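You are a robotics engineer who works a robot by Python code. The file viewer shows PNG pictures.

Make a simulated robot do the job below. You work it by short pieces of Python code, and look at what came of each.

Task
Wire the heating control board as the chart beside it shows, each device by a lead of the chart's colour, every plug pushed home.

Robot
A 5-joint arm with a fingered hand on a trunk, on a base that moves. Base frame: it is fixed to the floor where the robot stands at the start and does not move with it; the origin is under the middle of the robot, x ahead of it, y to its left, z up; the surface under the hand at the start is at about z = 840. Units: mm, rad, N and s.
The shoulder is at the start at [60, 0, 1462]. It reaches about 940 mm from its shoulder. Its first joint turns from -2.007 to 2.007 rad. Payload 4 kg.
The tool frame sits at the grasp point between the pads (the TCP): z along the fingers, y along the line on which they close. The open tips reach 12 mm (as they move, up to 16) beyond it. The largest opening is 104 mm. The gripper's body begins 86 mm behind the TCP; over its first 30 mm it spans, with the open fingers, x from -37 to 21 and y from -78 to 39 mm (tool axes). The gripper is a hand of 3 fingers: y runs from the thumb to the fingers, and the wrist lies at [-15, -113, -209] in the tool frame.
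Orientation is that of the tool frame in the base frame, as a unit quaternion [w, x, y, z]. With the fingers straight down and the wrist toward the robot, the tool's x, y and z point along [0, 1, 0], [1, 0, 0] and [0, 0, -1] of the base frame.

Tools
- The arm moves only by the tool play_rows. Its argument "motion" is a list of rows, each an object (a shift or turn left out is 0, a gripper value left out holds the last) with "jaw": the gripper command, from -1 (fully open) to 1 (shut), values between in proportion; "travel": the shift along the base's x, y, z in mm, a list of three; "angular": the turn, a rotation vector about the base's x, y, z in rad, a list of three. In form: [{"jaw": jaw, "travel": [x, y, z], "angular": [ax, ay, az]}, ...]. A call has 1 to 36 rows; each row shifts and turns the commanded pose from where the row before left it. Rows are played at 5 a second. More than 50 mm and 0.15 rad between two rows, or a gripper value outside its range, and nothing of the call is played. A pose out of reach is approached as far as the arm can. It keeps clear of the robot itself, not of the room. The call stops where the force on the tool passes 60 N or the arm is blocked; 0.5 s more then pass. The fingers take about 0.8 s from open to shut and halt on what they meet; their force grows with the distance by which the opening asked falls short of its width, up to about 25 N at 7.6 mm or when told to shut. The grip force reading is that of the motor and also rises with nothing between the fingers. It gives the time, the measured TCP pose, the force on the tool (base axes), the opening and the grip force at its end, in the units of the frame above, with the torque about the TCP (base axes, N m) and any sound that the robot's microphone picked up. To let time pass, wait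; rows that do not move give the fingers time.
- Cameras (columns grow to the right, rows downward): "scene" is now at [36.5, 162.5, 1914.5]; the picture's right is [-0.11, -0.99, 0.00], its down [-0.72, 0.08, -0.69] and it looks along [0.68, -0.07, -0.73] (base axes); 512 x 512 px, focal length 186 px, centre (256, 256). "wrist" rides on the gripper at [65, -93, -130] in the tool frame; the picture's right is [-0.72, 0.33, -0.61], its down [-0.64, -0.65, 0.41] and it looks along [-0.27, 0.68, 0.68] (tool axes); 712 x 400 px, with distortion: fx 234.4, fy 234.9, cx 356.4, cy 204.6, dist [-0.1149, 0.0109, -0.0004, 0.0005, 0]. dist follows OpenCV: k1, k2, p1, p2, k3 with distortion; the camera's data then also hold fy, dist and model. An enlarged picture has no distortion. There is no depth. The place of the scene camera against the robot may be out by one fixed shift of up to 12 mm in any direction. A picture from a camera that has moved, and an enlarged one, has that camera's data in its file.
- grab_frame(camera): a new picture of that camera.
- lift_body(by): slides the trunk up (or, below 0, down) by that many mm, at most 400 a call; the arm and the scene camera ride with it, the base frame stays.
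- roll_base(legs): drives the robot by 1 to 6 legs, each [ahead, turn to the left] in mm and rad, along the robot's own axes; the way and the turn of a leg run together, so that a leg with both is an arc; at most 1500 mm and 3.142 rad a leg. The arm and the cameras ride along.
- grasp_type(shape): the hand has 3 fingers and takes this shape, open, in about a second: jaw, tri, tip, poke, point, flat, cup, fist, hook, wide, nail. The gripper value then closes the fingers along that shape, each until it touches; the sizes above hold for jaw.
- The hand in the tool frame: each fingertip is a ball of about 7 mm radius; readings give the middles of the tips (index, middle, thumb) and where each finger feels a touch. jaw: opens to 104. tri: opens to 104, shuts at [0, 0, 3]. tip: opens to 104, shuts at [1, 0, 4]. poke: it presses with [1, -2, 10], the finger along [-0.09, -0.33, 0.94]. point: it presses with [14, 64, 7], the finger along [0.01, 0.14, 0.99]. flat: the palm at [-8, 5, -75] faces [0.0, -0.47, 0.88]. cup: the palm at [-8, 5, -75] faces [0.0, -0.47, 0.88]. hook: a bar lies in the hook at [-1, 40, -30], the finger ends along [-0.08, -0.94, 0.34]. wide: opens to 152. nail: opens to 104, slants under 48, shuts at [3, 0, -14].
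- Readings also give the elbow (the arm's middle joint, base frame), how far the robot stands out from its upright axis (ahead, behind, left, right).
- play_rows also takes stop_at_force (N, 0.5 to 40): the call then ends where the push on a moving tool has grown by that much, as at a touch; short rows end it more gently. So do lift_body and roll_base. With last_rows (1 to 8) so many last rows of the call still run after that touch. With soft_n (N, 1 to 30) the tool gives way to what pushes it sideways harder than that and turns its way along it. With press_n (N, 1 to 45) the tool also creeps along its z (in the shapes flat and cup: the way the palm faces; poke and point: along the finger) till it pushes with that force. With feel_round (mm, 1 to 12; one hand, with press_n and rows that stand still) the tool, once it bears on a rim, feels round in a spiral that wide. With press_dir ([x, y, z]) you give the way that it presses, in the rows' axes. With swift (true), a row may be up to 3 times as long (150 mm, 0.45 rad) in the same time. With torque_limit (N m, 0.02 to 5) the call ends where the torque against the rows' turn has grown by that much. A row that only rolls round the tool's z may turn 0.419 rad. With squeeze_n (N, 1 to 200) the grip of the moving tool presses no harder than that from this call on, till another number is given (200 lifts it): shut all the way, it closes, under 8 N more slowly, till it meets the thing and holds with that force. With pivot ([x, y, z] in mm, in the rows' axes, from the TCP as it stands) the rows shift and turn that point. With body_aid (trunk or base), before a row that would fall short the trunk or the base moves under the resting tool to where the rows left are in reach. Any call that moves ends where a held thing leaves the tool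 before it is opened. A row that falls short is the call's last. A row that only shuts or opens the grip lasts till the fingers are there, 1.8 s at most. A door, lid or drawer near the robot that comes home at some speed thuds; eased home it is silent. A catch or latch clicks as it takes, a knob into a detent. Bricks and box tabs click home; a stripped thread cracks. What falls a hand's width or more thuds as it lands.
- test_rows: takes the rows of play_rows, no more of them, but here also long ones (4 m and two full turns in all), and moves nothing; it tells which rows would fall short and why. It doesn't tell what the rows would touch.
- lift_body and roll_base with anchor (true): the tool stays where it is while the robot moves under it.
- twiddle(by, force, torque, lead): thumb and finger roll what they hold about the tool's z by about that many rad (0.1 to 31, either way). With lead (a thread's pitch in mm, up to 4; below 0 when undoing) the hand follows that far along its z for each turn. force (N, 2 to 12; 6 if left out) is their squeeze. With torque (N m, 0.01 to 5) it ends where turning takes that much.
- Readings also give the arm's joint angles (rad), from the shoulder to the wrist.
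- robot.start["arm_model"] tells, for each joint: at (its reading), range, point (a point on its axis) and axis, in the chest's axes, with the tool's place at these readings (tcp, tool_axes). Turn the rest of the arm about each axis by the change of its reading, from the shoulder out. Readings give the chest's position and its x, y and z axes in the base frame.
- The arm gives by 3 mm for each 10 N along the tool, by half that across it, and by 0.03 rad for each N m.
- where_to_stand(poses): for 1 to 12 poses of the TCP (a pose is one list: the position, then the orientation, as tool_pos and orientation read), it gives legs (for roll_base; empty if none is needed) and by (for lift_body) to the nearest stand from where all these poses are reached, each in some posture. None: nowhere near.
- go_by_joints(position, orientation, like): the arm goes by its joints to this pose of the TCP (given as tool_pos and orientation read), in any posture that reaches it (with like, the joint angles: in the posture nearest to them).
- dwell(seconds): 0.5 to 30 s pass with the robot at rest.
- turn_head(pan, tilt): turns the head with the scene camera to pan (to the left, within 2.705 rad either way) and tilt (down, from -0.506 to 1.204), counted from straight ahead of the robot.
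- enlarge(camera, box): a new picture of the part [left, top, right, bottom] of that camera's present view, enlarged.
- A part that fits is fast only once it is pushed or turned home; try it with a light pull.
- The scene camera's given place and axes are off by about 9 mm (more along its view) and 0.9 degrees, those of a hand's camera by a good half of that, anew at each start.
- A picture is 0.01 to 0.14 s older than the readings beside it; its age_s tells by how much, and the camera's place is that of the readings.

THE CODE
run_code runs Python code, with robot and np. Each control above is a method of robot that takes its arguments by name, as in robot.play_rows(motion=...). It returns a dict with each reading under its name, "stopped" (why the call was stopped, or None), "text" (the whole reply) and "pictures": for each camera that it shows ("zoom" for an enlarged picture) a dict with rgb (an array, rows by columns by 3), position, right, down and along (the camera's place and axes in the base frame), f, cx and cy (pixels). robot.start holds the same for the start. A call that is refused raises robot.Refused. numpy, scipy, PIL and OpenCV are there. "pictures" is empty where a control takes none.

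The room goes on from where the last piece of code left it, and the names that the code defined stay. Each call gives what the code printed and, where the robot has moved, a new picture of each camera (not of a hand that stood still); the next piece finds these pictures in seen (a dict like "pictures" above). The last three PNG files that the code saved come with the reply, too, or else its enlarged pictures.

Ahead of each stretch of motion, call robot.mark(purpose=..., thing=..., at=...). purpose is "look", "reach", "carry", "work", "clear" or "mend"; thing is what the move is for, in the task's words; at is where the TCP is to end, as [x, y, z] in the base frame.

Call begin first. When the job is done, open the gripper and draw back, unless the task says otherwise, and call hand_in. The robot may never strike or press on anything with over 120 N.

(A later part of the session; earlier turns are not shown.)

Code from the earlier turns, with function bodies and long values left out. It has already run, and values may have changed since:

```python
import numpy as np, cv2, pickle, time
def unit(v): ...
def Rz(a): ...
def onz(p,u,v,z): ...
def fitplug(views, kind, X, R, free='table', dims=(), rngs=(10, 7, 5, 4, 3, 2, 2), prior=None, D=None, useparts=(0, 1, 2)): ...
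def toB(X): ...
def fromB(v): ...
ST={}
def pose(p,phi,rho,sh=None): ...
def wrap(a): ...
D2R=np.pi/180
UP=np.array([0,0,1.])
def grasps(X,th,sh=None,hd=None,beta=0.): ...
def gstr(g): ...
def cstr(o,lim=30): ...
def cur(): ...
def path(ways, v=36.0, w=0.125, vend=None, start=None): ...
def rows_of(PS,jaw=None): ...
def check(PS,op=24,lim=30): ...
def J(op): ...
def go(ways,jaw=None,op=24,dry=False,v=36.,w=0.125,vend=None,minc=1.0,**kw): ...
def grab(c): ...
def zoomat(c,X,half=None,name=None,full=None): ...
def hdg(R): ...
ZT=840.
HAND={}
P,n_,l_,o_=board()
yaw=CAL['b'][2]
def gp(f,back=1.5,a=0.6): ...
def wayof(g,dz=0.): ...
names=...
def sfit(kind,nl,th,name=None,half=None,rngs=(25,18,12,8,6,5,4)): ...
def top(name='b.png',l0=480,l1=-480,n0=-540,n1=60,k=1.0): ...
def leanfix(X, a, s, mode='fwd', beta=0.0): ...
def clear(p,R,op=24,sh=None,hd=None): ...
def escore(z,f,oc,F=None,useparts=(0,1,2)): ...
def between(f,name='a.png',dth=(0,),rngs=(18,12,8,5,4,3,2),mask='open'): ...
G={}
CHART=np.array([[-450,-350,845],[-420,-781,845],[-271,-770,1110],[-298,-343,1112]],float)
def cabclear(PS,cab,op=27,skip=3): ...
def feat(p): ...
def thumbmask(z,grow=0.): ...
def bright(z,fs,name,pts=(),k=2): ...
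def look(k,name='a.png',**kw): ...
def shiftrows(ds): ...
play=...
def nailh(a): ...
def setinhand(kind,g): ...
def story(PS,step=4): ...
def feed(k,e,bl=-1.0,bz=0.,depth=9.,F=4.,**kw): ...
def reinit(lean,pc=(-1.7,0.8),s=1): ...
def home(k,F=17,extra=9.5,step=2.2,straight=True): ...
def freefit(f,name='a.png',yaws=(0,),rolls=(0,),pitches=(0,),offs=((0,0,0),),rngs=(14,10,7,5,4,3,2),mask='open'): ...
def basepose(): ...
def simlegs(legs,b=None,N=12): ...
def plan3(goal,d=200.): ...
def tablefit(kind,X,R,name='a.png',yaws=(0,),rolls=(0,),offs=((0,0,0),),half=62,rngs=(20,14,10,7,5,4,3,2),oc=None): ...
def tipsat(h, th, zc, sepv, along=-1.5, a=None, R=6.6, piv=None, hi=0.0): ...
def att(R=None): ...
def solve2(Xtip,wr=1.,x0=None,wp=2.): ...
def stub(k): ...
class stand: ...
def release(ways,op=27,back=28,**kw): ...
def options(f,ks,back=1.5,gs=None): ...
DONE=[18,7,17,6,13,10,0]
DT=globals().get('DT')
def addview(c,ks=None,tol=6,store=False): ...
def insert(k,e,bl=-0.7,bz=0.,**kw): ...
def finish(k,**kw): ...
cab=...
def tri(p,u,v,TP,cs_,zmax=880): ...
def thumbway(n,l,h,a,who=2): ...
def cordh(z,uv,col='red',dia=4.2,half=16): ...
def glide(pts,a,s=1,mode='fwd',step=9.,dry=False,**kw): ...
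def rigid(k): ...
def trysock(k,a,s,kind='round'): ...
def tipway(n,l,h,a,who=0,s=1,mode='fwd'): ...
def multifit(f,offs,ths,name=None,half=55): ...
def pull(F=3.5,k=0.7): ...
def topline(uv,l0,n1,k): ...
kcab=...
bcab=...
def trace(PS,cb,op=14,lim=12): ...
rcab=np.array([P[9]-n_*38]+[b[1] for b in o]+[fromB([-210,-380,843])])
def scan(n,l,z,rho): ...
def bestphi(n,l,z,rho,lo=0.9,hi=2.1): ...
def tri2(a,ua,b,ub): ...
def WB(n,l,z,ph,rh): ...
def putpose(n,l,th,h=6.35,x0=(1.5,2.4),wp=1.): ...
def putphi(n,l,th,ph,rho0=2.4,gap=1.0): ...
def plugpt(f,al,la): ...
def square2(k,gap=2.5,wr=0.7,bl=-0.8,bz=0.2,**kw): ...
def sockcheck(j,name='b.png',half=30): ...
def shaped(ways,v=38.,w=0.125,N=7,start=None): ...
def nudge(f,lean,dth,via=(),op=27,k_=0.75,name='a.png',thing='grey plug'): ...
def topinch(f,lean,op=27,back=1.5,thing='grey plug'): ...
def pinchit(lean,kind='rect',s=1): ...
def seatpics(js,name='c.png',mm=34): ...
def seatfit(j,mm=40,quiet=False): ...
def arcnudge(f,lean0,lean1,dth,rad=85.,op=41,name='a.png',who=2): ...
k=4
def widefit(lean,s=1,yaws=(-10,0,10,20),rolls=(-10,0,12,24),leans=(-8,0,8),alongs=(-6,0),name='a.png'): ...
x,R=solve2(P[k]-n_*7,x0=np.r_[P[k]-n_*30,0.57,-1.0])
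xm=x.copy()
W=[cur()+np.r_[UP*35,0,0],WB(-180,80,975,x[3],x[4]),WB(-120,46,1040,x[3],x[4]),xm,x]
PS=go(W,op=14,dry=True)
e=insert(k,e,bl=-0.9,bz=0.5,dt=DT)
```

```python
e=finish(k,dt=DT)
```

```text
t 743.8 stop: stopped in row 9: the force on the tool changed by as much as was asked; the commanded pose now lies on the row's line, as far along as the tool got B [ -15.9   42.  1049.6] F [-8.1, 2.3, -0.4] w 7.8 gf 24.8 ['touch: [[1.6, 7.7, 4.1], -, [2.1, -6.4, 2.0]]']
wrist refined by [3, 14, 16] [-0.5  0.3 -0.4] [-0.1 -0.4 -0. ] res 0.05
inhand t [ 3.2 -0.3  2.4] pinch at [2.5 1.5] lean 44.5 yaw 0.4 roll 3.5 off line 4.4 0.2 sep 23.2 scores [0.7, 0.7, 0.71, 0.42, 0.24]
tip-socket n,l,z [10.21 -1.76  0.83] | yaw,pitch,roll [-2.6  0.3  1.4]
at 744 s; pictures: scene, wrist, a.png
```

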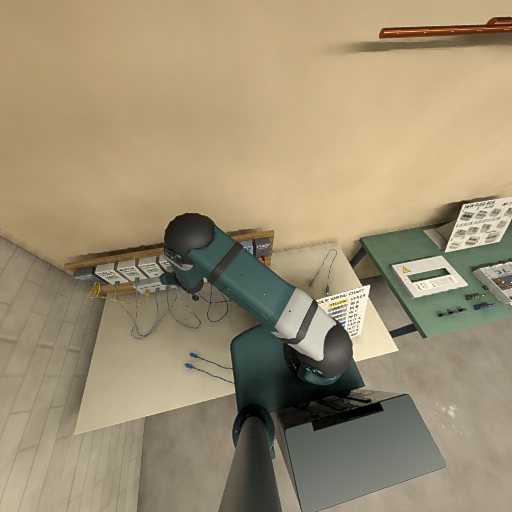

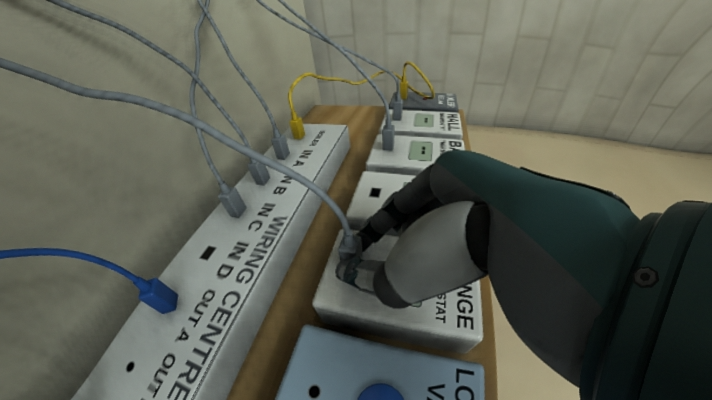

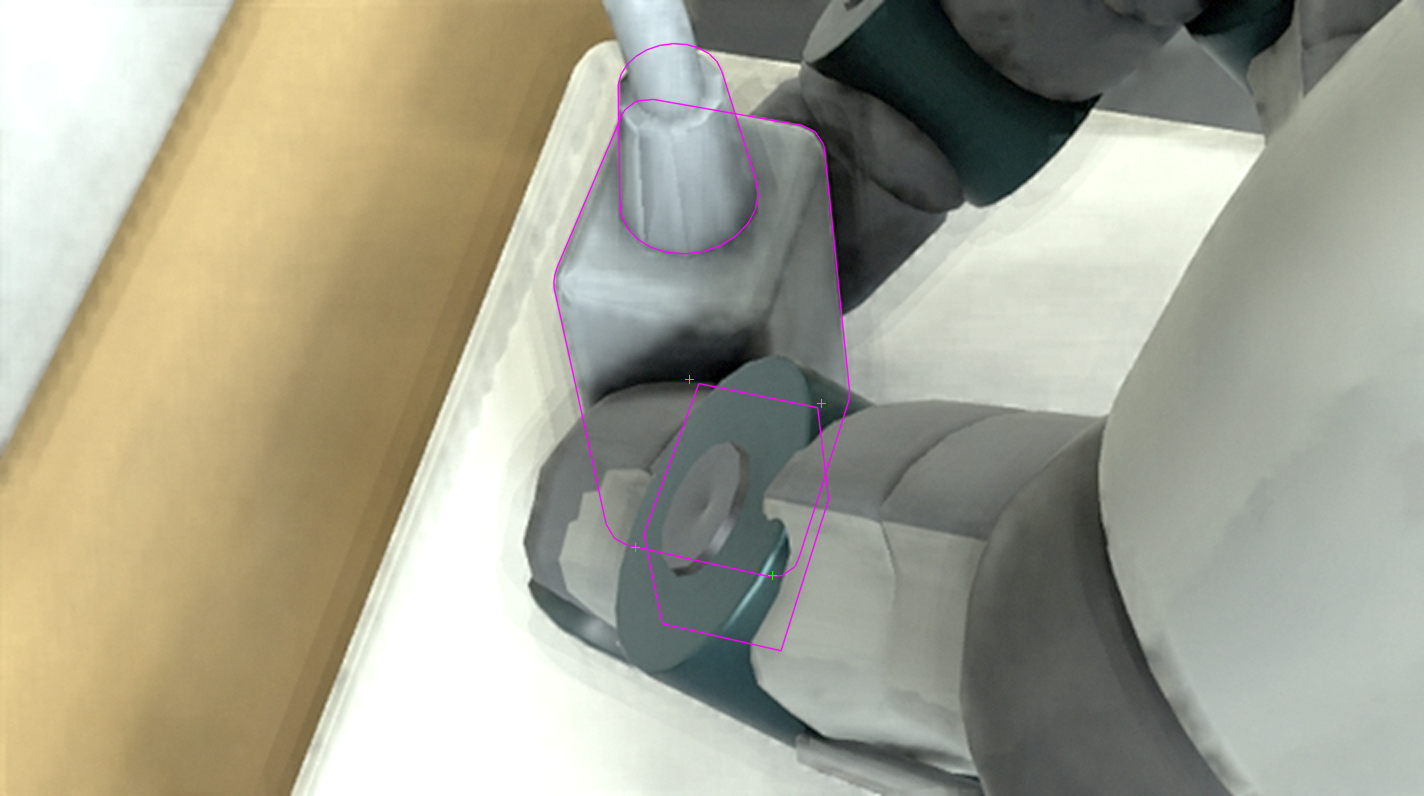

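```python
robot.mark(purpose='work',thing='push the plug home in the lounge thermostat',at=[float(x) for x in P[k]-n_*13])
r=play(shiftrows([n_*d+l_*0.3 for d in (1.8,3.6,5.4,7.2,9.0)]),stop_at_force=14,squeeze_n=200);ST['wf']=grab('wrist');e=look(k,dt=DT)
if 'snap' in r['text'] or 'click' in r['text']:
    robot.mark(purpose='work',thing='check the plug in %s with a light pull'%names[k],at=[float(x) for x in ST['p']-n_*6]);pull(2.0);ST['wf']=grab('wrist');e=look(k,dt=DT);print('SNAPPED')
```

```text
t 745.1 stop: None B [ -13.2   42.  1049.7] F [-16.3, 0.4, 1.2] w 8.5 gf 25.1 ['touch: [[1.0, 7.7, 4.7], -, [3.3, -7.9, 1.7]]', 'heard: snap']
wrist refined by [3, 14, 16] [-0.4 -0.1  0.3] [-0.  -1.2 -0.6] res 0.07
inhand t [ 4.5 -0.3  2. ] pinch at [3.  1.1] lean 44.8 yaw 2.1 roll 2.5 off line 9.7 4.5 sep 23.3 scores [0.68, 0.4, 0.68, 0.21, 0.68]
tip-socket n,l,z [12.65 -0.92  0.35] | yaw,pitch,roll [-1.5 -0.2  2.7]
t 746.0 stop: None B [ -14.8   42.1 1049.7] F [4.7, 0.0, -1.9] w 7.8 gf 25.1 ['mean force: [2.65, 1.91, -1.53]', 'touch: [[0.7, 6.6, 3.3], -, [1.8, -8.7, 3.0]]']
wrist refined by [3, 14, 16] [-1.2  0.3  0. ] [-0.8 -0.8  0.8] res 0.07
inhand t [ 2.4 -0.4  3.1] pinch at [1.3 1. ] lean 44.8 yaw 1.0 roll 3.1 off line 5.6 2.2 sep 23.6 scores [0.72, 0.71, 0.38, 0.71, 0.19]
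tip-socket n,l,z [12.59 -1.45  0.63] | yaw,pitch,roll [-2.1  0.3  2.2]
SNAPPED
at 746 s; pictures: scene, wrist, a.png
```

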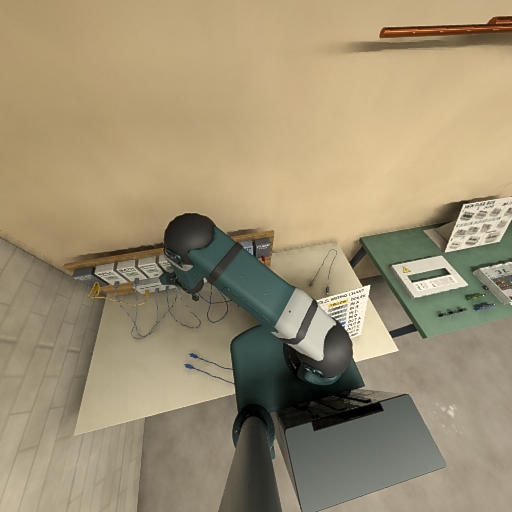

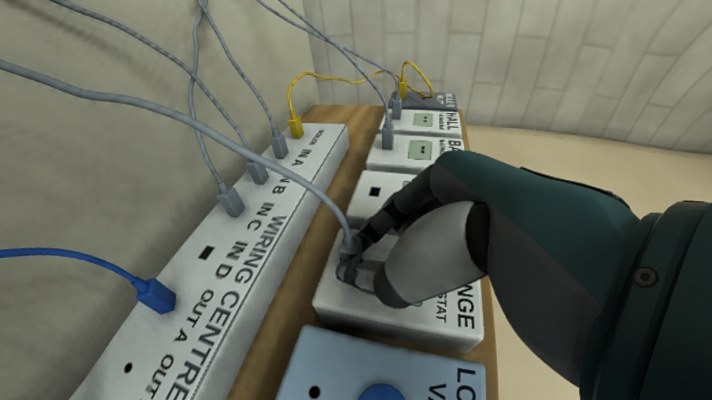

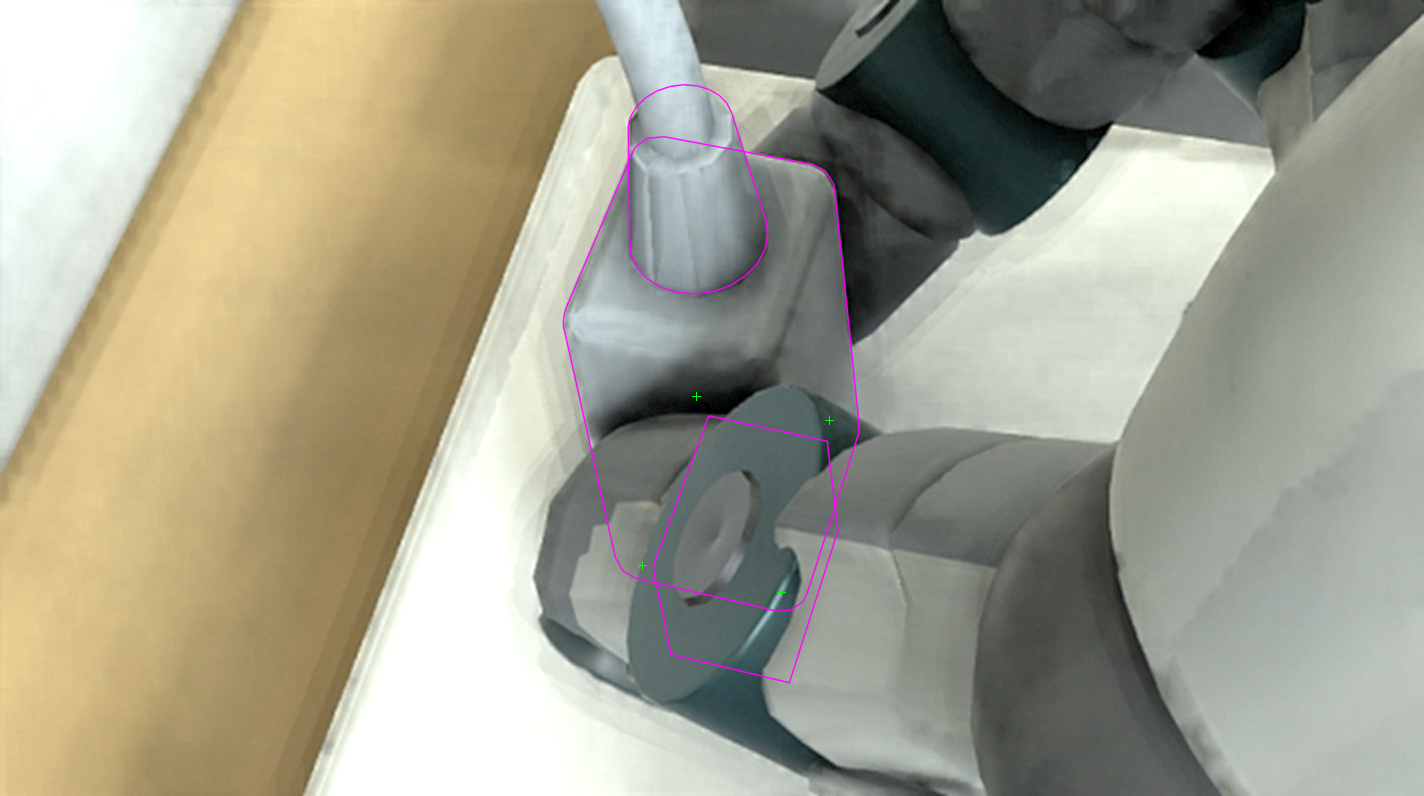

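```python
DONE.append(4)
seatpics([10,11,12,13,2,1],mm=36)
im=top('b.png',l0=-400,l1=-930,n0=-260,n1=150,k=1.6)
im=top('a.png',l0=350,l1=-250,n0=-520,n1=0,k=1.5)
```

```text
at 746 s; pictures: c.png, b.png, a.png
```

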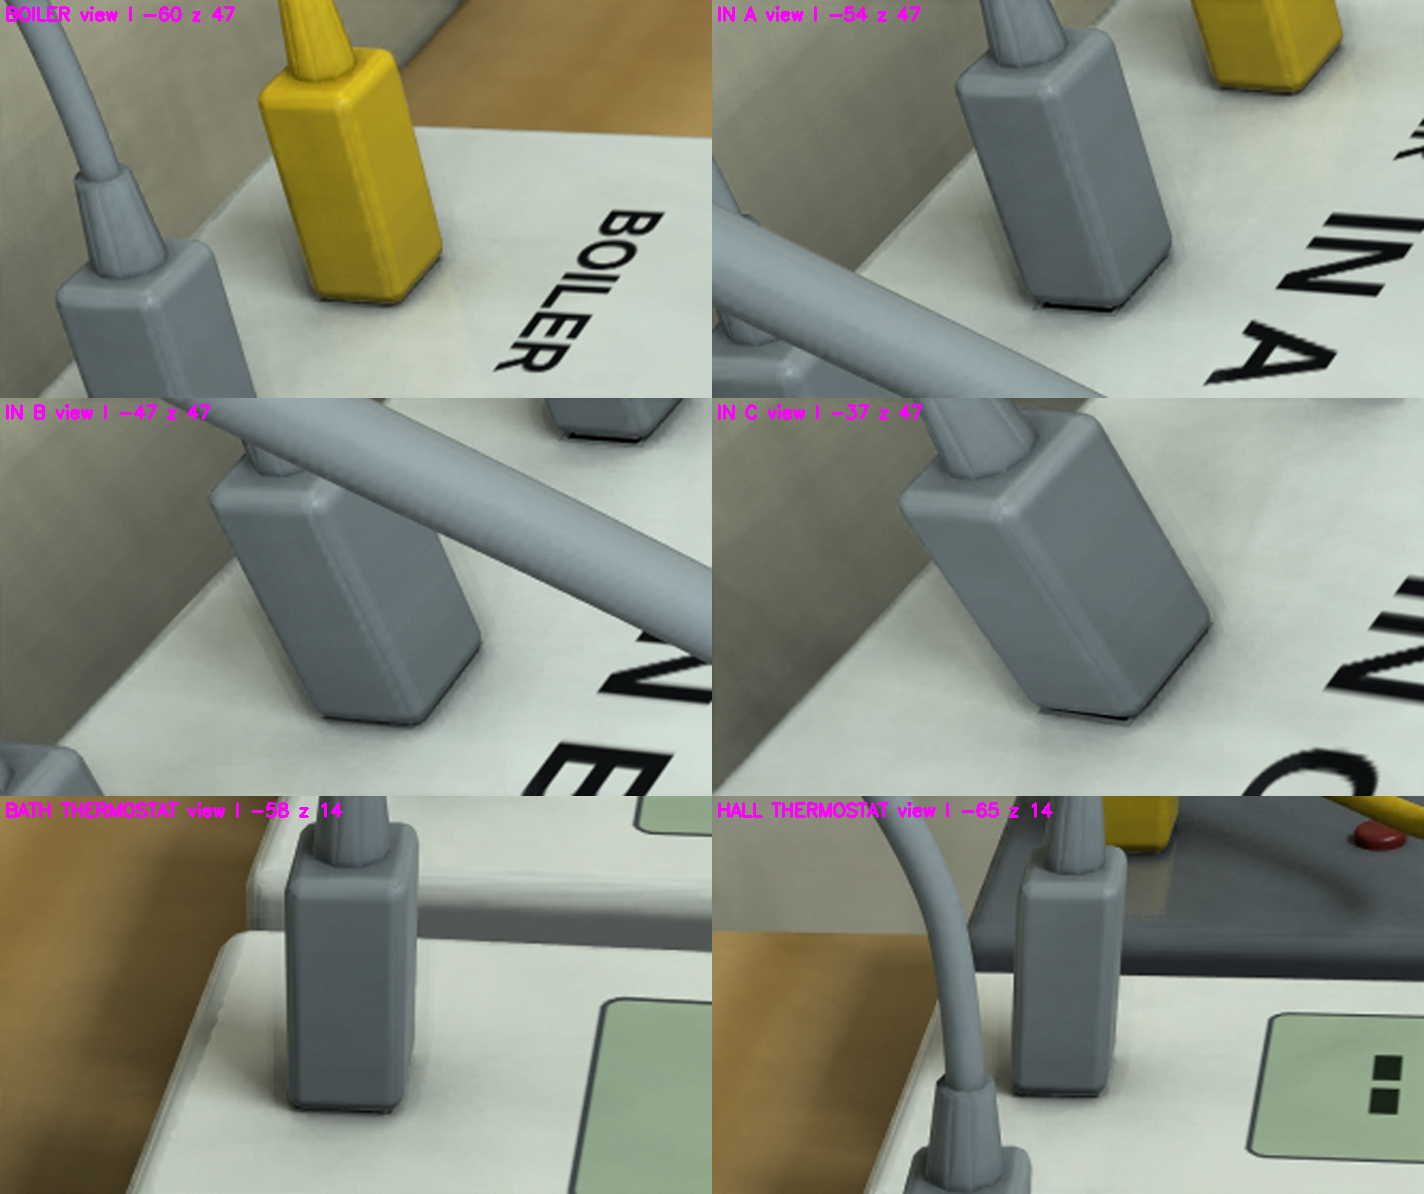

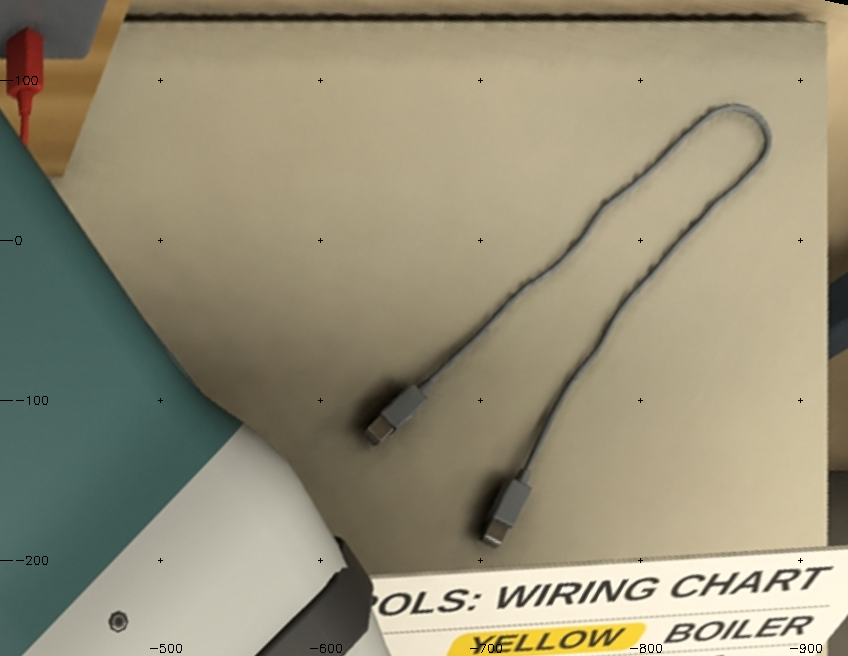

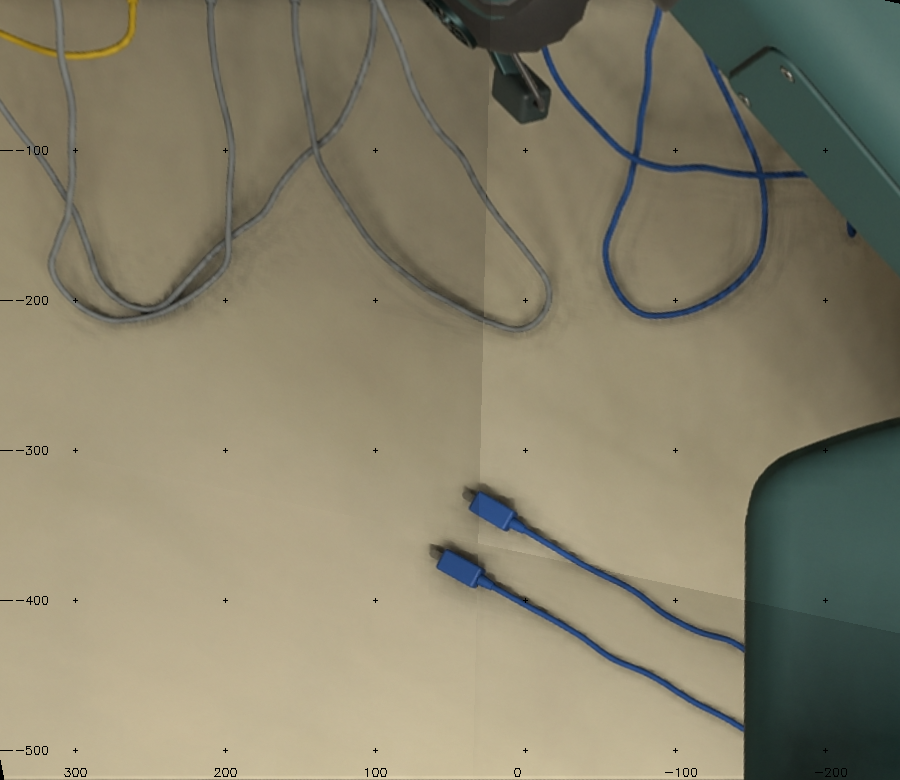

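```python
f=G['g4a']=sfit('rect',(-106,-650),133)
ftop=np.array([[-0.5,20.5,3.5],[0,0,0],[0.5,-21.7,3.2]])
def tippose(n,l,h,ph,rh,who=0,ft=ftop):
    T=fromB([n,l,ZT+h]);p=T.copy()
    for _ in range(4): p=T-pose(p,ph,rh)@ft[who]
    return np.r_[p,ph,rh]
B=plugpt(f,18,17);print(np.round(B))
for ph,rh in [(0.92,0),(0.9,-0.3),(0.85,-0.55),(0.75,-0.8),(1.0,-0.3),(1.05,-0.6),(1.1,-0.9)]:
    w=tippose(*B,11.5,ph,rh,2);R=pose(w[:3],ph,rh);FT=toB(w[:3]+ftop@R.T)
    print(ph,rh,'idx',np.round(FT[0]-[0,0,ZT]),cstr(clear(w[:3],R,27),40))
for nl in [(-70,-625),(-55,-615),(-40,-612)]:
    for a in (-20,-30,-40):
        g=leanfix(fromB([*nl,850.5]),a*D2R,-1);print(nl,a,'th %.0f'%np.degrees(wrap(g['th']-yaw)),np.round([g['phi'],g['rho']],2),cstr(clear(g['p'],g['R'],27),40))
print(CHART)
```

```text
rect [-106.5 -649.6] heading 131.8 good 0.88
[-131. -648.]
0.92 0 idx [-100. -676.   11.] chart 19 fore; tips 4 tip; table 22 idx
0.9 -0.3 idx [ -93. -666.   12.] chart 27 fore; tips 4 tip; table 21 idx
0.85 -0.55 idx [ -90. -657.   11.] chart 26 fore; tips 3 tip; table 19 idx
0.75 -0.8 idx [ -89. -648.   12.] chart 18 fore; tips 3 tip; table 17 idx
1.0 -0.3 idx [ -93. -666.    7.] tips -0 tip; table 16 idx
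1.05 -0.6 idx [ -90. -655.    3.] tips -5 tip; table 10 idx
1.1 -0.9 idx [ -91. -644.   -2.] tips -10 tip; table 3 idx
(-70, -625) -20 th 84 [ 0.85 -0.54] tips 3 tip; table 19 idx
(-70, -625) -30 th 94 [ 0.76 -0.76] tips 3 tip; table 17 idx
(-70, -625) -40 th 102 [ 0.66 -0.95] tips 3 tip; table 15 idx
(-55, -615) -20 th 86 [ 0.85 -0.54] tips 3 tip; table 19 idx
(-55, -615) -30 th 96 [ 0.76 -0.76] tips 3 tip; table 17 idx
(-55, -615) -40 th 104 [ 0.66 -0.95] tips 3 tip; table 15 idx
(-40, -612) -20 th 87 [ 0.85 -0.54] tips 3 tip; table 19 idx
(-40, -612) -30 th 97 [ 0.76 -0.76] tips 3 tip; table 17 idx
(-40, -612) -40 th 105 [ 0.66 -0.95] tips 3 tip; table 15 idx
[[-450. -350.  845.]
 [-420. -781.  845.]
 [-271. -770. 1110.]
 [-298. -343. 1112.]]
at 746 s; pictures: 2642_zoom.png
```

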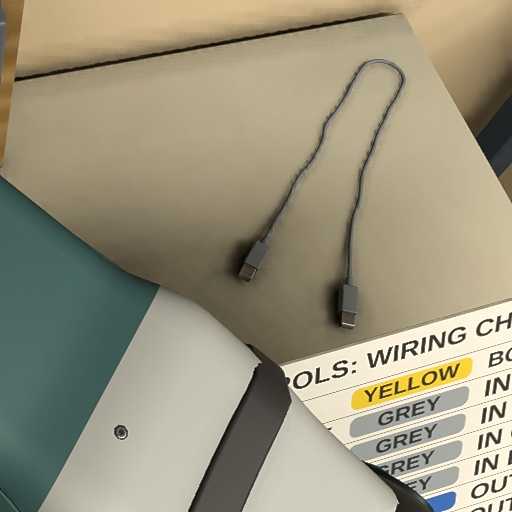

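```python
ft45=np.array([[-0.3,29.3,3.3],[0,0,0],[0.4,-30.4,1.6]])
w0=tippose(*plugpt(f,18,17.5),38,0.89,-0.55,2,ft45);w2=tippose(*plugpt(f,18,17),11.7,0.87,-0.55,2,ft45)
print(np.round(toB(w0[:3])),cstr(clear(w0[:3],pose(w0[:3],*w0[3:]),45),50),'|',cstr(clear(w2[:3],pose(w2[:3],*w2[3:]),45),50))
W=[WB(-100,-10,1125,0.72,-0.92),WB(-105,-220,1145,1.12,-0.7),WB(-65,-470,1100,1.17,-0.6),WB(-45,-610,965,1.0,-0.55),w0]
c=cur();b=c.copy();b[:3]+=-ST['R'][:,2]*28
PS=path([b]+W,v=42);cl=check(PS,45,50);print([cabclear(PS,cb_,30) for cb_ in (cab,kcab,bcab,rcab,stub(4))])
```

```text
[-102. -654.  878.] chart 40 wrist; tips 26 tip; table 42 idx | chart 35 fore; tips 1 tip; table 17 idx
rows 25 | board 41 idx@16; dev 17 idx@16; chart 40 wrist@25; tips 26 tip@25; table 42 idx@25; joint 12 [-0.24  0.35  2.45 -0.08 -0.66]@12
[(np.float64(98.7), 'tip', 8), (np.float64(97.9), 'tip', 10), (np.float64(82.7), 'tip', 12), (np.float64(61.3), 'tip', 14), (np.float64(61.5), 'tip', 3)]
at 746 s; pictures: none, as the robot has not moved
```

```python
W=[WB(-100,-10,1125,0.72,-0.92),WB(-110,-220,1145,1.15,-0.7),WB(-80,-470,1100,1.22,-0.6),WB(-50,-612,965,1.02,-0.55),w0]
PS=path([b]+W,v=42);cl=check(PS,45,50)
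assert all(v[0]>(5 if k_ not in('tips','joint') else 0) for k_,v in cl.items())
robot.mark(purpose='reach',thing='plug of the fourth grey lead',at=[float(x) for x in w2[:3]])
r=play([{'jaw':J(27)}]+rows_of(PS,lambda i,N:J(27) if i<N-9 else J(45)));print(np.round(ST['p']-PS[-1][0],1))
ST['wf']=grab('wrist')
f=G['g4a']=multifit(f,[(0,0),(4,0),(-4,0),(0,4),(0,-4)],[0,5,-5],name='a.png',half=60);print(ST['r']['fingertips'])
```

```text
rows 26 | board 50 palm@17; dev 17 tip@1; chart 40 wrist@26; tips 26 tip@26; table 42 idx@26; joint 12 [-0.19  0.35  2.45 -0.03 -0.65]@13
t 754.0 stop: None B [-105.5 -654.9  877.7] F [-0.4, 0.7, -0.7] w 44.2 gf 0.0 []
[-3.2 -1.4 -0.8]
[-106.7 -650.2  846.4] heading 133.2 [0.64, 0.64, 0.64, 0.46, 0.45]
[[0.3, 30.3, 4.5], [-9.1, -4.0, -46.9], [-0.2, -31.2, 2.8]]
at 754 s; pictures: scene, wrist, a.png
```

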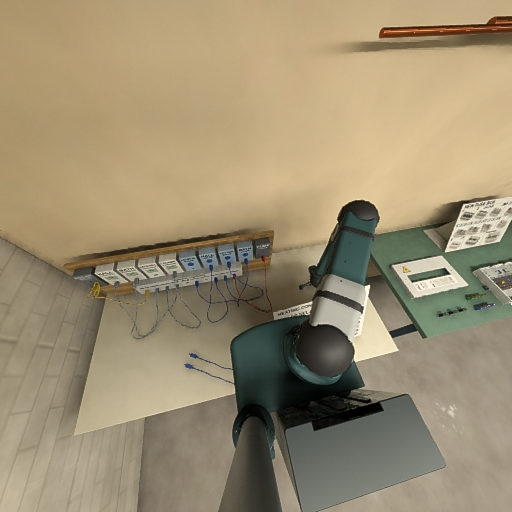

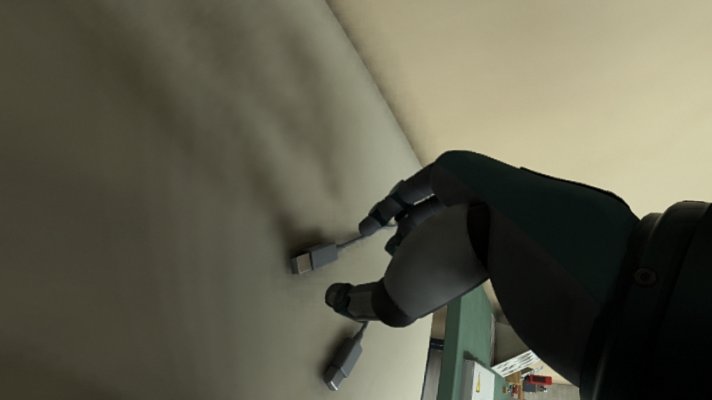

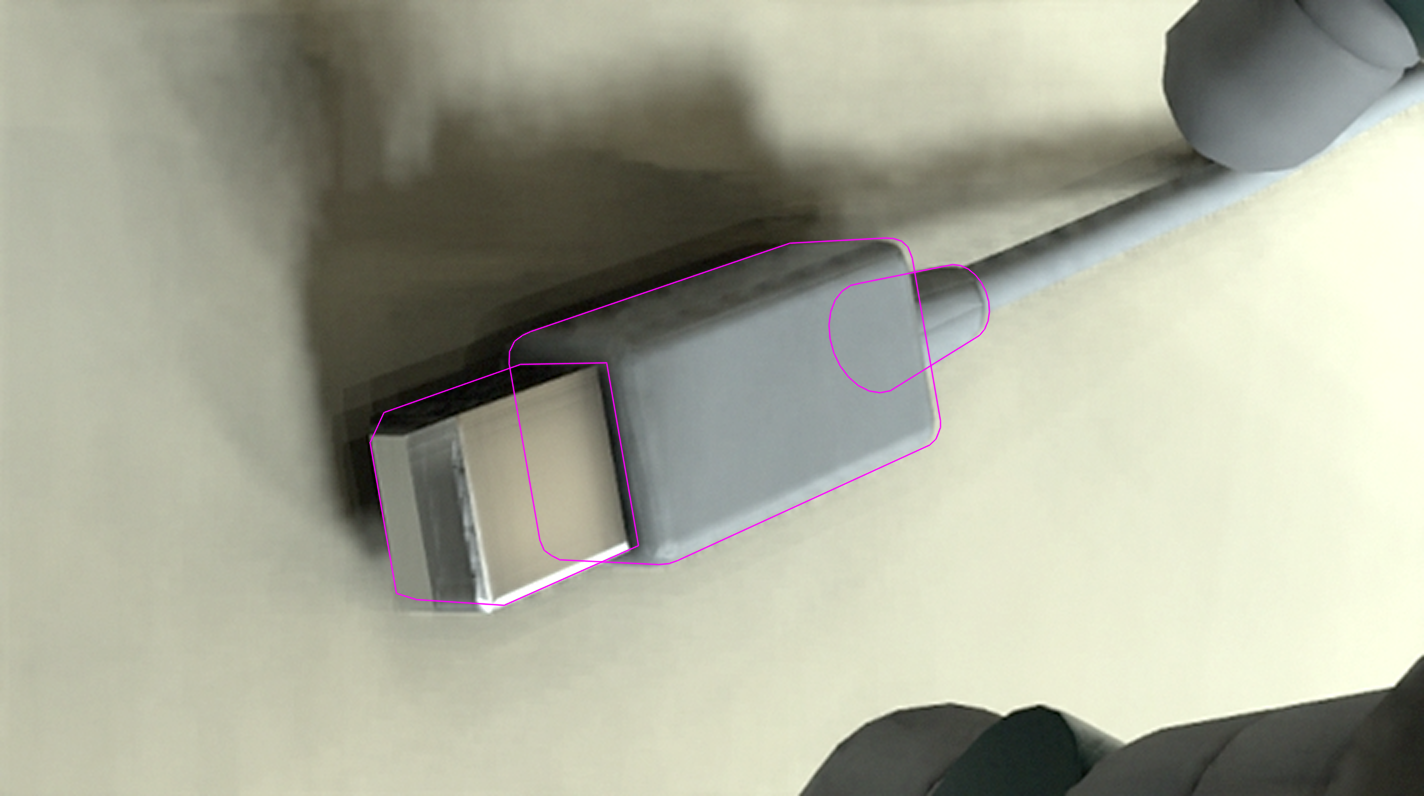

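```python
ftn=np.array(ST['r']['fingertips'])
w2=tippose(*plugpt(f,18,17),12.0,0.855,-0.55,2,ftn)
robot.mark(purpose='reach',thing='plug of the fourth grey lead: turn its nose toward the pinch',at=[float(x) for x in fromB([-55,-615,853])])
go([w2+[0,0,12,0,0],w2],op=45,v=14,vend=5)
piv=f['X']-f['R'][:,0]*75;T=f['X']+f['R'][:,0]*18+np.cross(UP,f['R'][:,0])*13;W=[]
for t in (0.1,0.4,0.7,1):
    B=toB(piv+Rz(-50*t*D2R)@(T-piv));W.append(tippose(B[0],B[1],11.6,0.85-0.07*t,-0.55-0.17*t,2,ftn))
go(W,op=45,v=10,vend=3);ST['wf']=grab('wrist')
f1=dict(kind='rect',X=piv+Rz(-50*D2R)@(f['X']-piv),R=Rz(-42*D2R)@f['R'])
h=multifit(f1,[(0,0),(0,4),(0,-4),(4,0),(-4,0)],[0,7,-7],name='a.png',half=60)
print([gstr(g) for g in grasps(gp(h),hdg(h['R']))])
```

```text
rows 4 | tips 3 tip@4; table 19 idx@4
t 755.3 stop: None B [-100.2 -652.7  855.2] F [-0.3, 0.0, -0.4] w 44.2 gf 0.1 []
   miss [0.3 0.6 1.3] [ 3. -0. -2.]
rows 12 | tips 3 tip@2; table 18 idx@12
t 758.2 stop: None B [ -26.1 -605.6  853.1] F [-0.2, 0.0, -0.3] w 44.2 gf 0.1 []
   miss [ 0.4  0.4 -0.6] [-1. -1.  2.]
[ -46.7 -635.4  846.4] heading 111.6 [0.56, 0.56, 0.39, 0.39, 0.32]
['(R fwd a=-60 m=0.56)']
at 758 s; pictures: scene, wrist, a.png
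```

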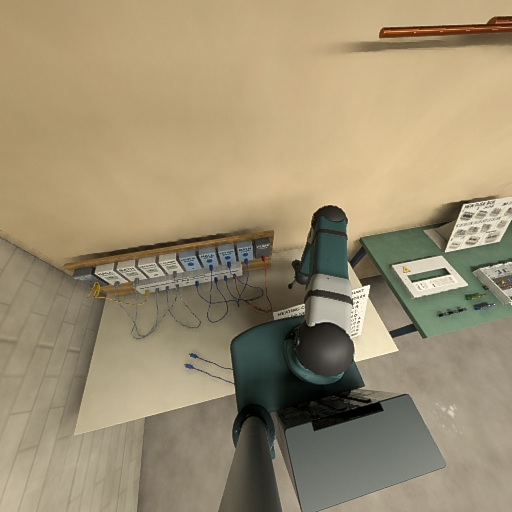

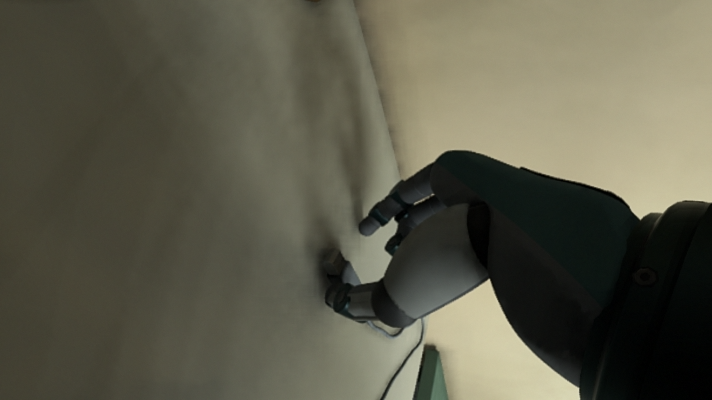

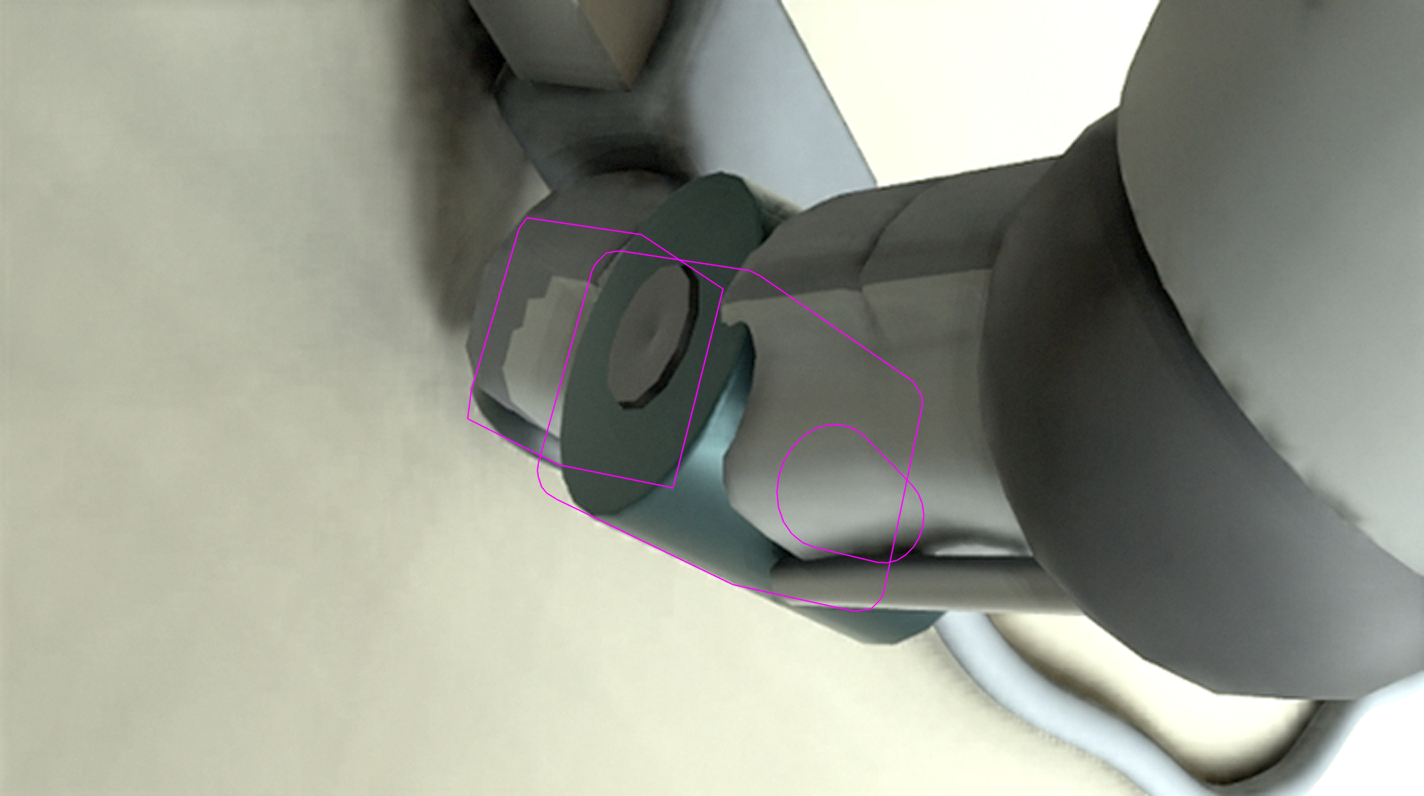

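```python
FT=toB(ST['p']+np.array(ST['r']['fingertips'])@ST['R'].T);print(np.round(FT))
f1=dict(kind='rect',X=fromB([FT[2,0]+13,FT[2,1]-20,846.35]),R=Rz(yaw+88*D2R))
z=zoomat('wrist',f1['X']+f1['R'][:,0]*12,half=60,full=ST['wf']);oc=thumbmask(z);F=feat(z);out=[]
for dn in (-2,2):
  for dl in (-3,3,8):
    for d in (-8,0,8):
        h=fitplug([(z,oc)],'rect',f1['X']+n_*dn+l_*dl,Rz(d*D2R)@f1['R'],rngs=(14,10,7,5,4,3,2));h['sc']=escore(z,h,oc,F);out.append(h)
out.sort(key=lambda h:-h['sc'])
for h in out[:4]: print(np.round(toB(h['X']),1),round(np.degrees(wrap(hdg(h['R'])-yaw)),1),round(h['sc'],2))
h=out[0];bright(z,[h],'a.png');print([gstr(g) for g in grasps(gp(h),hdg(h['R']))])
```

```text
[[   4. -604.  849.]
 [ -32. -592.  899.]
 [ -57. -611.  851.]]
[ -46.1 -637.2  846.4] 111.8 0.68
[ -46.1 -637.1  846.4] 111.8 0.68
[ -46.5 -636.1  846.4] 111.7 0.66
[ -39.6 -639.3  846.4] 103.3 0.65
['(R fwd a=-61 m=0.54)']
at 758 s; pictures: a.png
```

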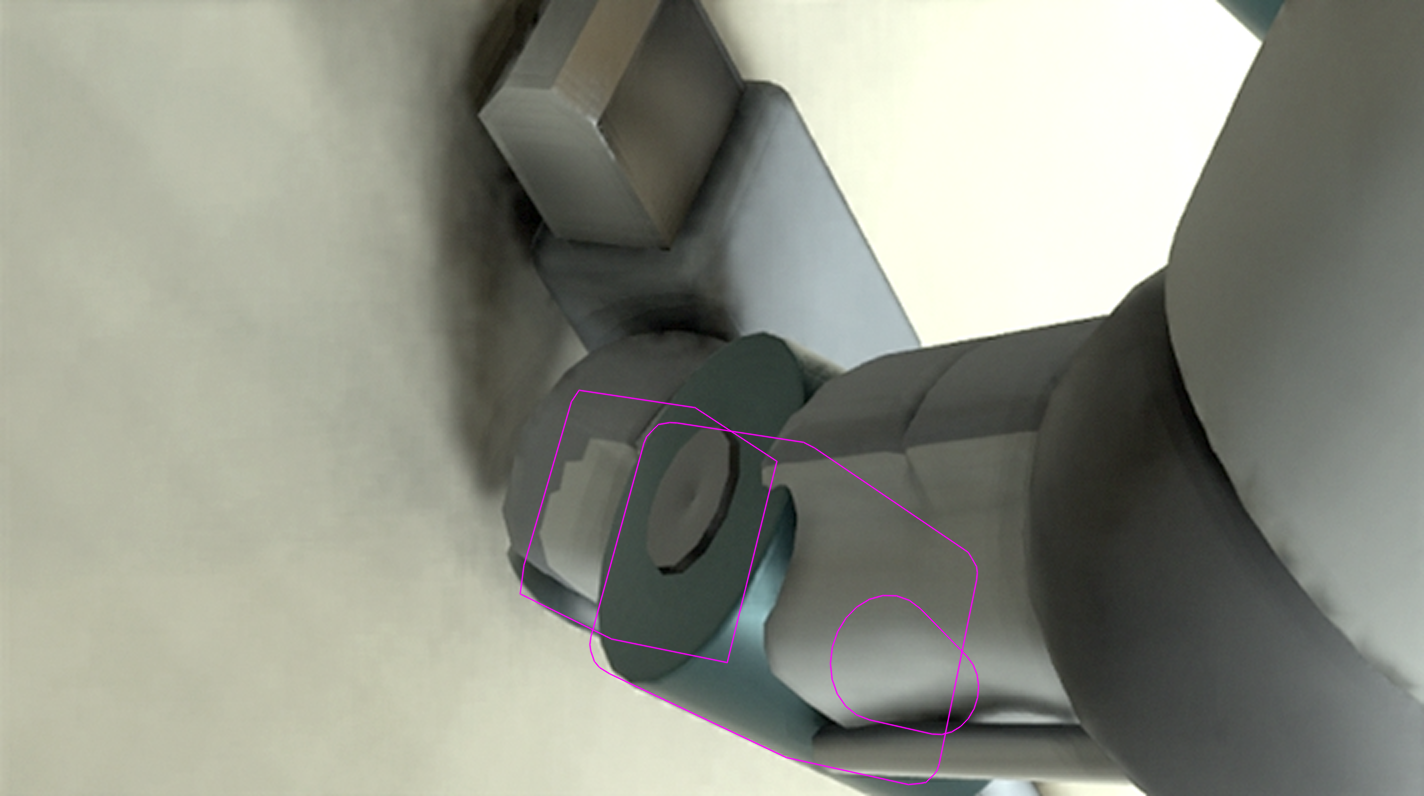

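```python
a_=onz(z,778/2,88/2,852.2);b_=onz(z,695/2,268/2,852.2);c_=onz(z,918/2,345/2,852.2);print(np.round(toB(np.array([a_,b_,c_])),1))
t_=unit(a_-c_);X=(a_+b_)/2-t_*13.5;X[2]=846.35;print(np.round(toB(X),1),np.degrees(wrap(np.arctan2(t_[1],t_[0])-yaw)))
out=[]
for d in (-4,0,4):
    h=fitplug([(z,oc)],'rect',X,Rz(np.arctan2(t_[1],t_[0])+d*D2R),rngs=(8,6,4,3,2));h['sc']=escore(z,h,oc,F);out.append(h);print(np.round(toB(h['X']),1),round(np.degrees(wrap(hdg(h['R'])-yaw)),1),round(h['sc'],2))
h=max(out,key=lambda h:h['sc']);bright(z,[h],'a.png');print([gstr(g) for g in grasps(gp(h),hdg(h['R']))])
```

```text
[[ -33.8 -602.5  852.2]
 [ -46.7 -603.7  852.2]
 [ -31.3 -628.9  852.2]]
[ -39.  -616.6  846.4] 95.31763941661264
[ -38.8 -617.5  846.4] 95.4 0.62
[ -38.8 -617.   846.4] 95.5 0.62
[ -38.8 -617.5  846.4] 95.4 0.62
['(L rev a=34 m=-0.22)', '(R fwd a=-29 m=0.70)']
at 758 s; pictures: a.png
```

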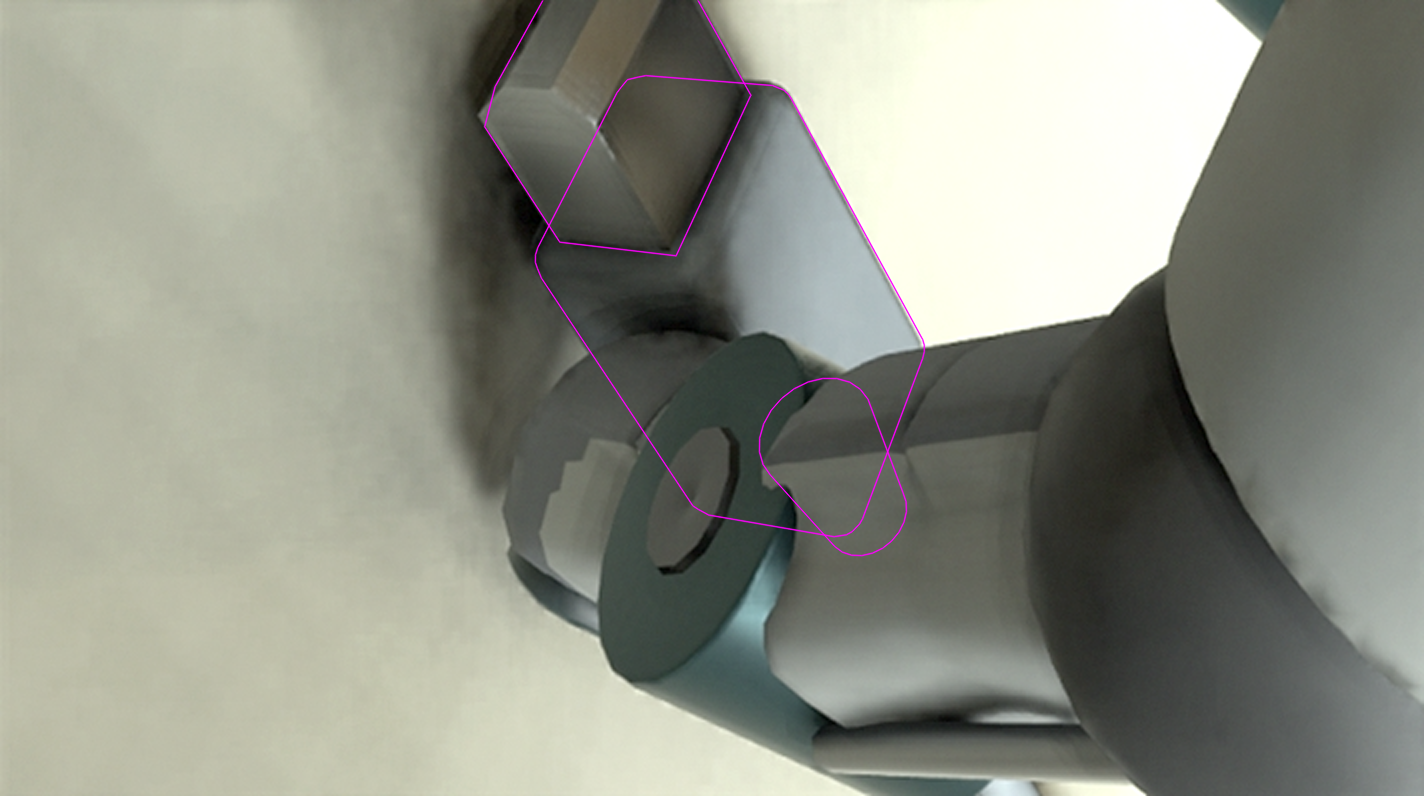

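```python
f=G['g4a']=h;g=[g for g in grasps(gp(f,1.0),hdg(f['R'])) if g['s']<0 and g['phi']<1.57][0];side=np.cross(UP,f['R'][:,0])
robot.mark(purpose='reach',thing='plug of the fourth grey lead',at=[float(x) for x in g['p']])
go([cur()+np.r_[side*9-f['R'][:,0]*3+UP*1.0,0,0],wayof(g,2.0)],op=40,v=8,vend=3,jaw=lambda i,N:J(45) if i<N-2 else J(31))
ST['wf']=grab('wrist');h=between(f,dth=(0,5));print(ST['r']['fingertips'])
```

```text
rows 4 | tips 3 tip@1; table 17 idx@1
t 759.6 stop: None B [ -38.  -616.6  854.6] F [0.2, 0.2, -1.1] w 29.9 gf 0.1 []
   miss [ 0.3 -0.8 -0. ] [ 2. -3. -4.]
between: t [ 4.8 -1.   8.4] along 2.1 yaw 0.6 heading 94.7 scores [0.71, 0.71]
[[1.3, 16.1, 3.2], [-9.2, -3.3, -49.4], [0.8, -19.4, 2.2]]
at 760 s; pictures: scene, wrist, a.png
```

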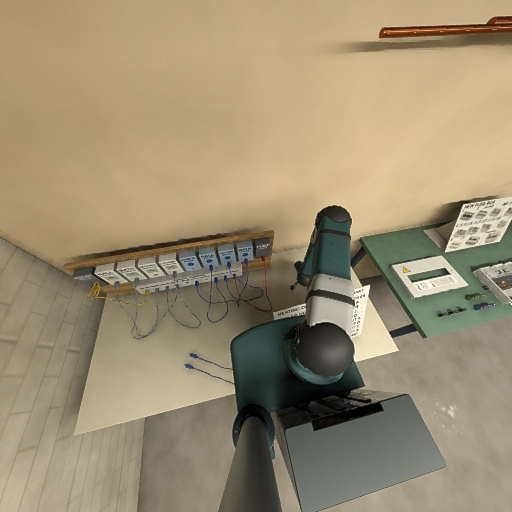

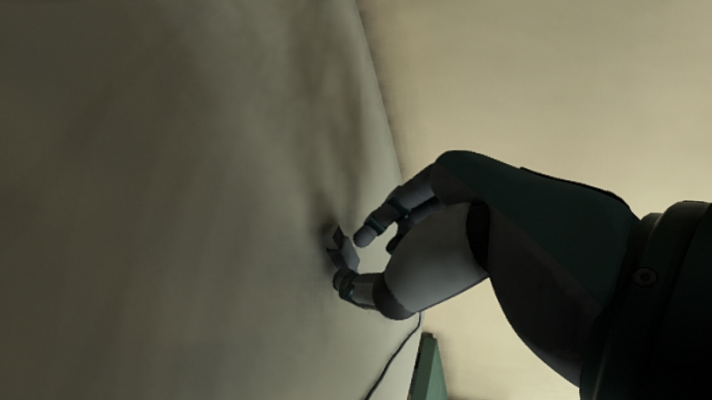

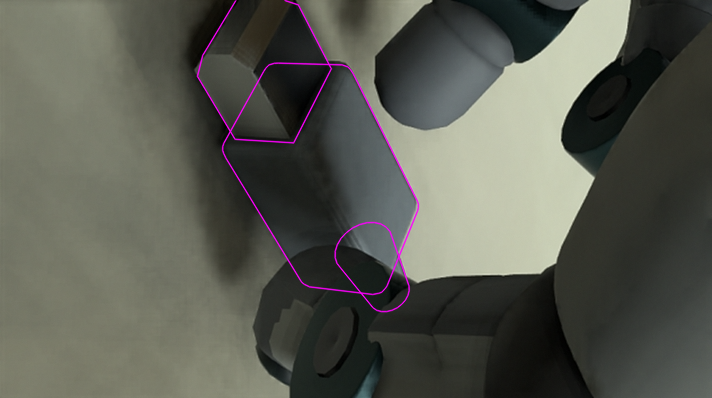

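```python
pinchit(np.degrees(g['a']),s=-1)
if HAND['f'].get('sc',1)>0.4 and ST['r']['gripper_force']>8:
    W=[cur()+np.r_[UP*40+n_*3,0,0],WB(-35,-620,1080,0.98,-0.72),WB(-55,-635,1280,1.2,-0.72),WB(-80,-630,1395,1.38,-0.72)]
    robot.mark(purpose='carry',thing='fourth grey lead: lift it clear',at=[float(x) for x in fromB([-125,-500,1450])])
    go(W,op=14,v=32,vend=12,minc=10)
    ST['wf']=grab('wrist');zoomat('wrist',fromB([-140,-700,860]),half=70,name='b.png',full=ST['wf'])
```

```text
t 761.0 stop: stopped in row 4: the force on the tool changed by as much as was asked; the commanded pose now lies on the row's line, as far along as the tool got B [ -39.2 -616.6  852.9] F [0.0, -0.9, 0.2] w 31.8 gf 0.0 ['touch: [-, -, [4.0, -27.0, 11.6]]']
t 762.3 stop: None B [ -39.  -616.4  853. ] F [0.3, 1.1, 0.5] w 11.1 gf 12.8 ['mean force: [-0.11, 0.02, 0.61]', 'touch: [[1.6, 7.1, 4.0], -, [-0.4, -9.1, 3.1]]']
[[0.9, 9.6, 4.1], [-9.0, -4.3, -49.7], [0.2, -14.2, 3.2]]
inhand t [ 3.9 -0.6  4. ] pinch at [-2.7  1.9] lean -29.2 yaw -1.4 roll 1.9 off line 1.0 0.8 sep 23.8 scores [0.51, 0.69, 0.43, 0.23, 0.5, 0.64, 0.73, 0.47, 0.47, 0.27, 0.3, 0.32, 0.23, 0.64, 0.25]
rows 19 | tips 16 tip@1
t 766.6 stop: None B [ -79.7 -628.7 1395. ] F [0.6, 0.6, -0.4] w 11.9 gf 11.8 ['touch: [[2.2, 6.8, 4.4], -, [1.4, -8.0, 2.3]]']
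   miss [-0.   0.9 -0.4] [-4. -3. -2.]
at 767 s; pictures: scene, wrist, a.png, b.png
```

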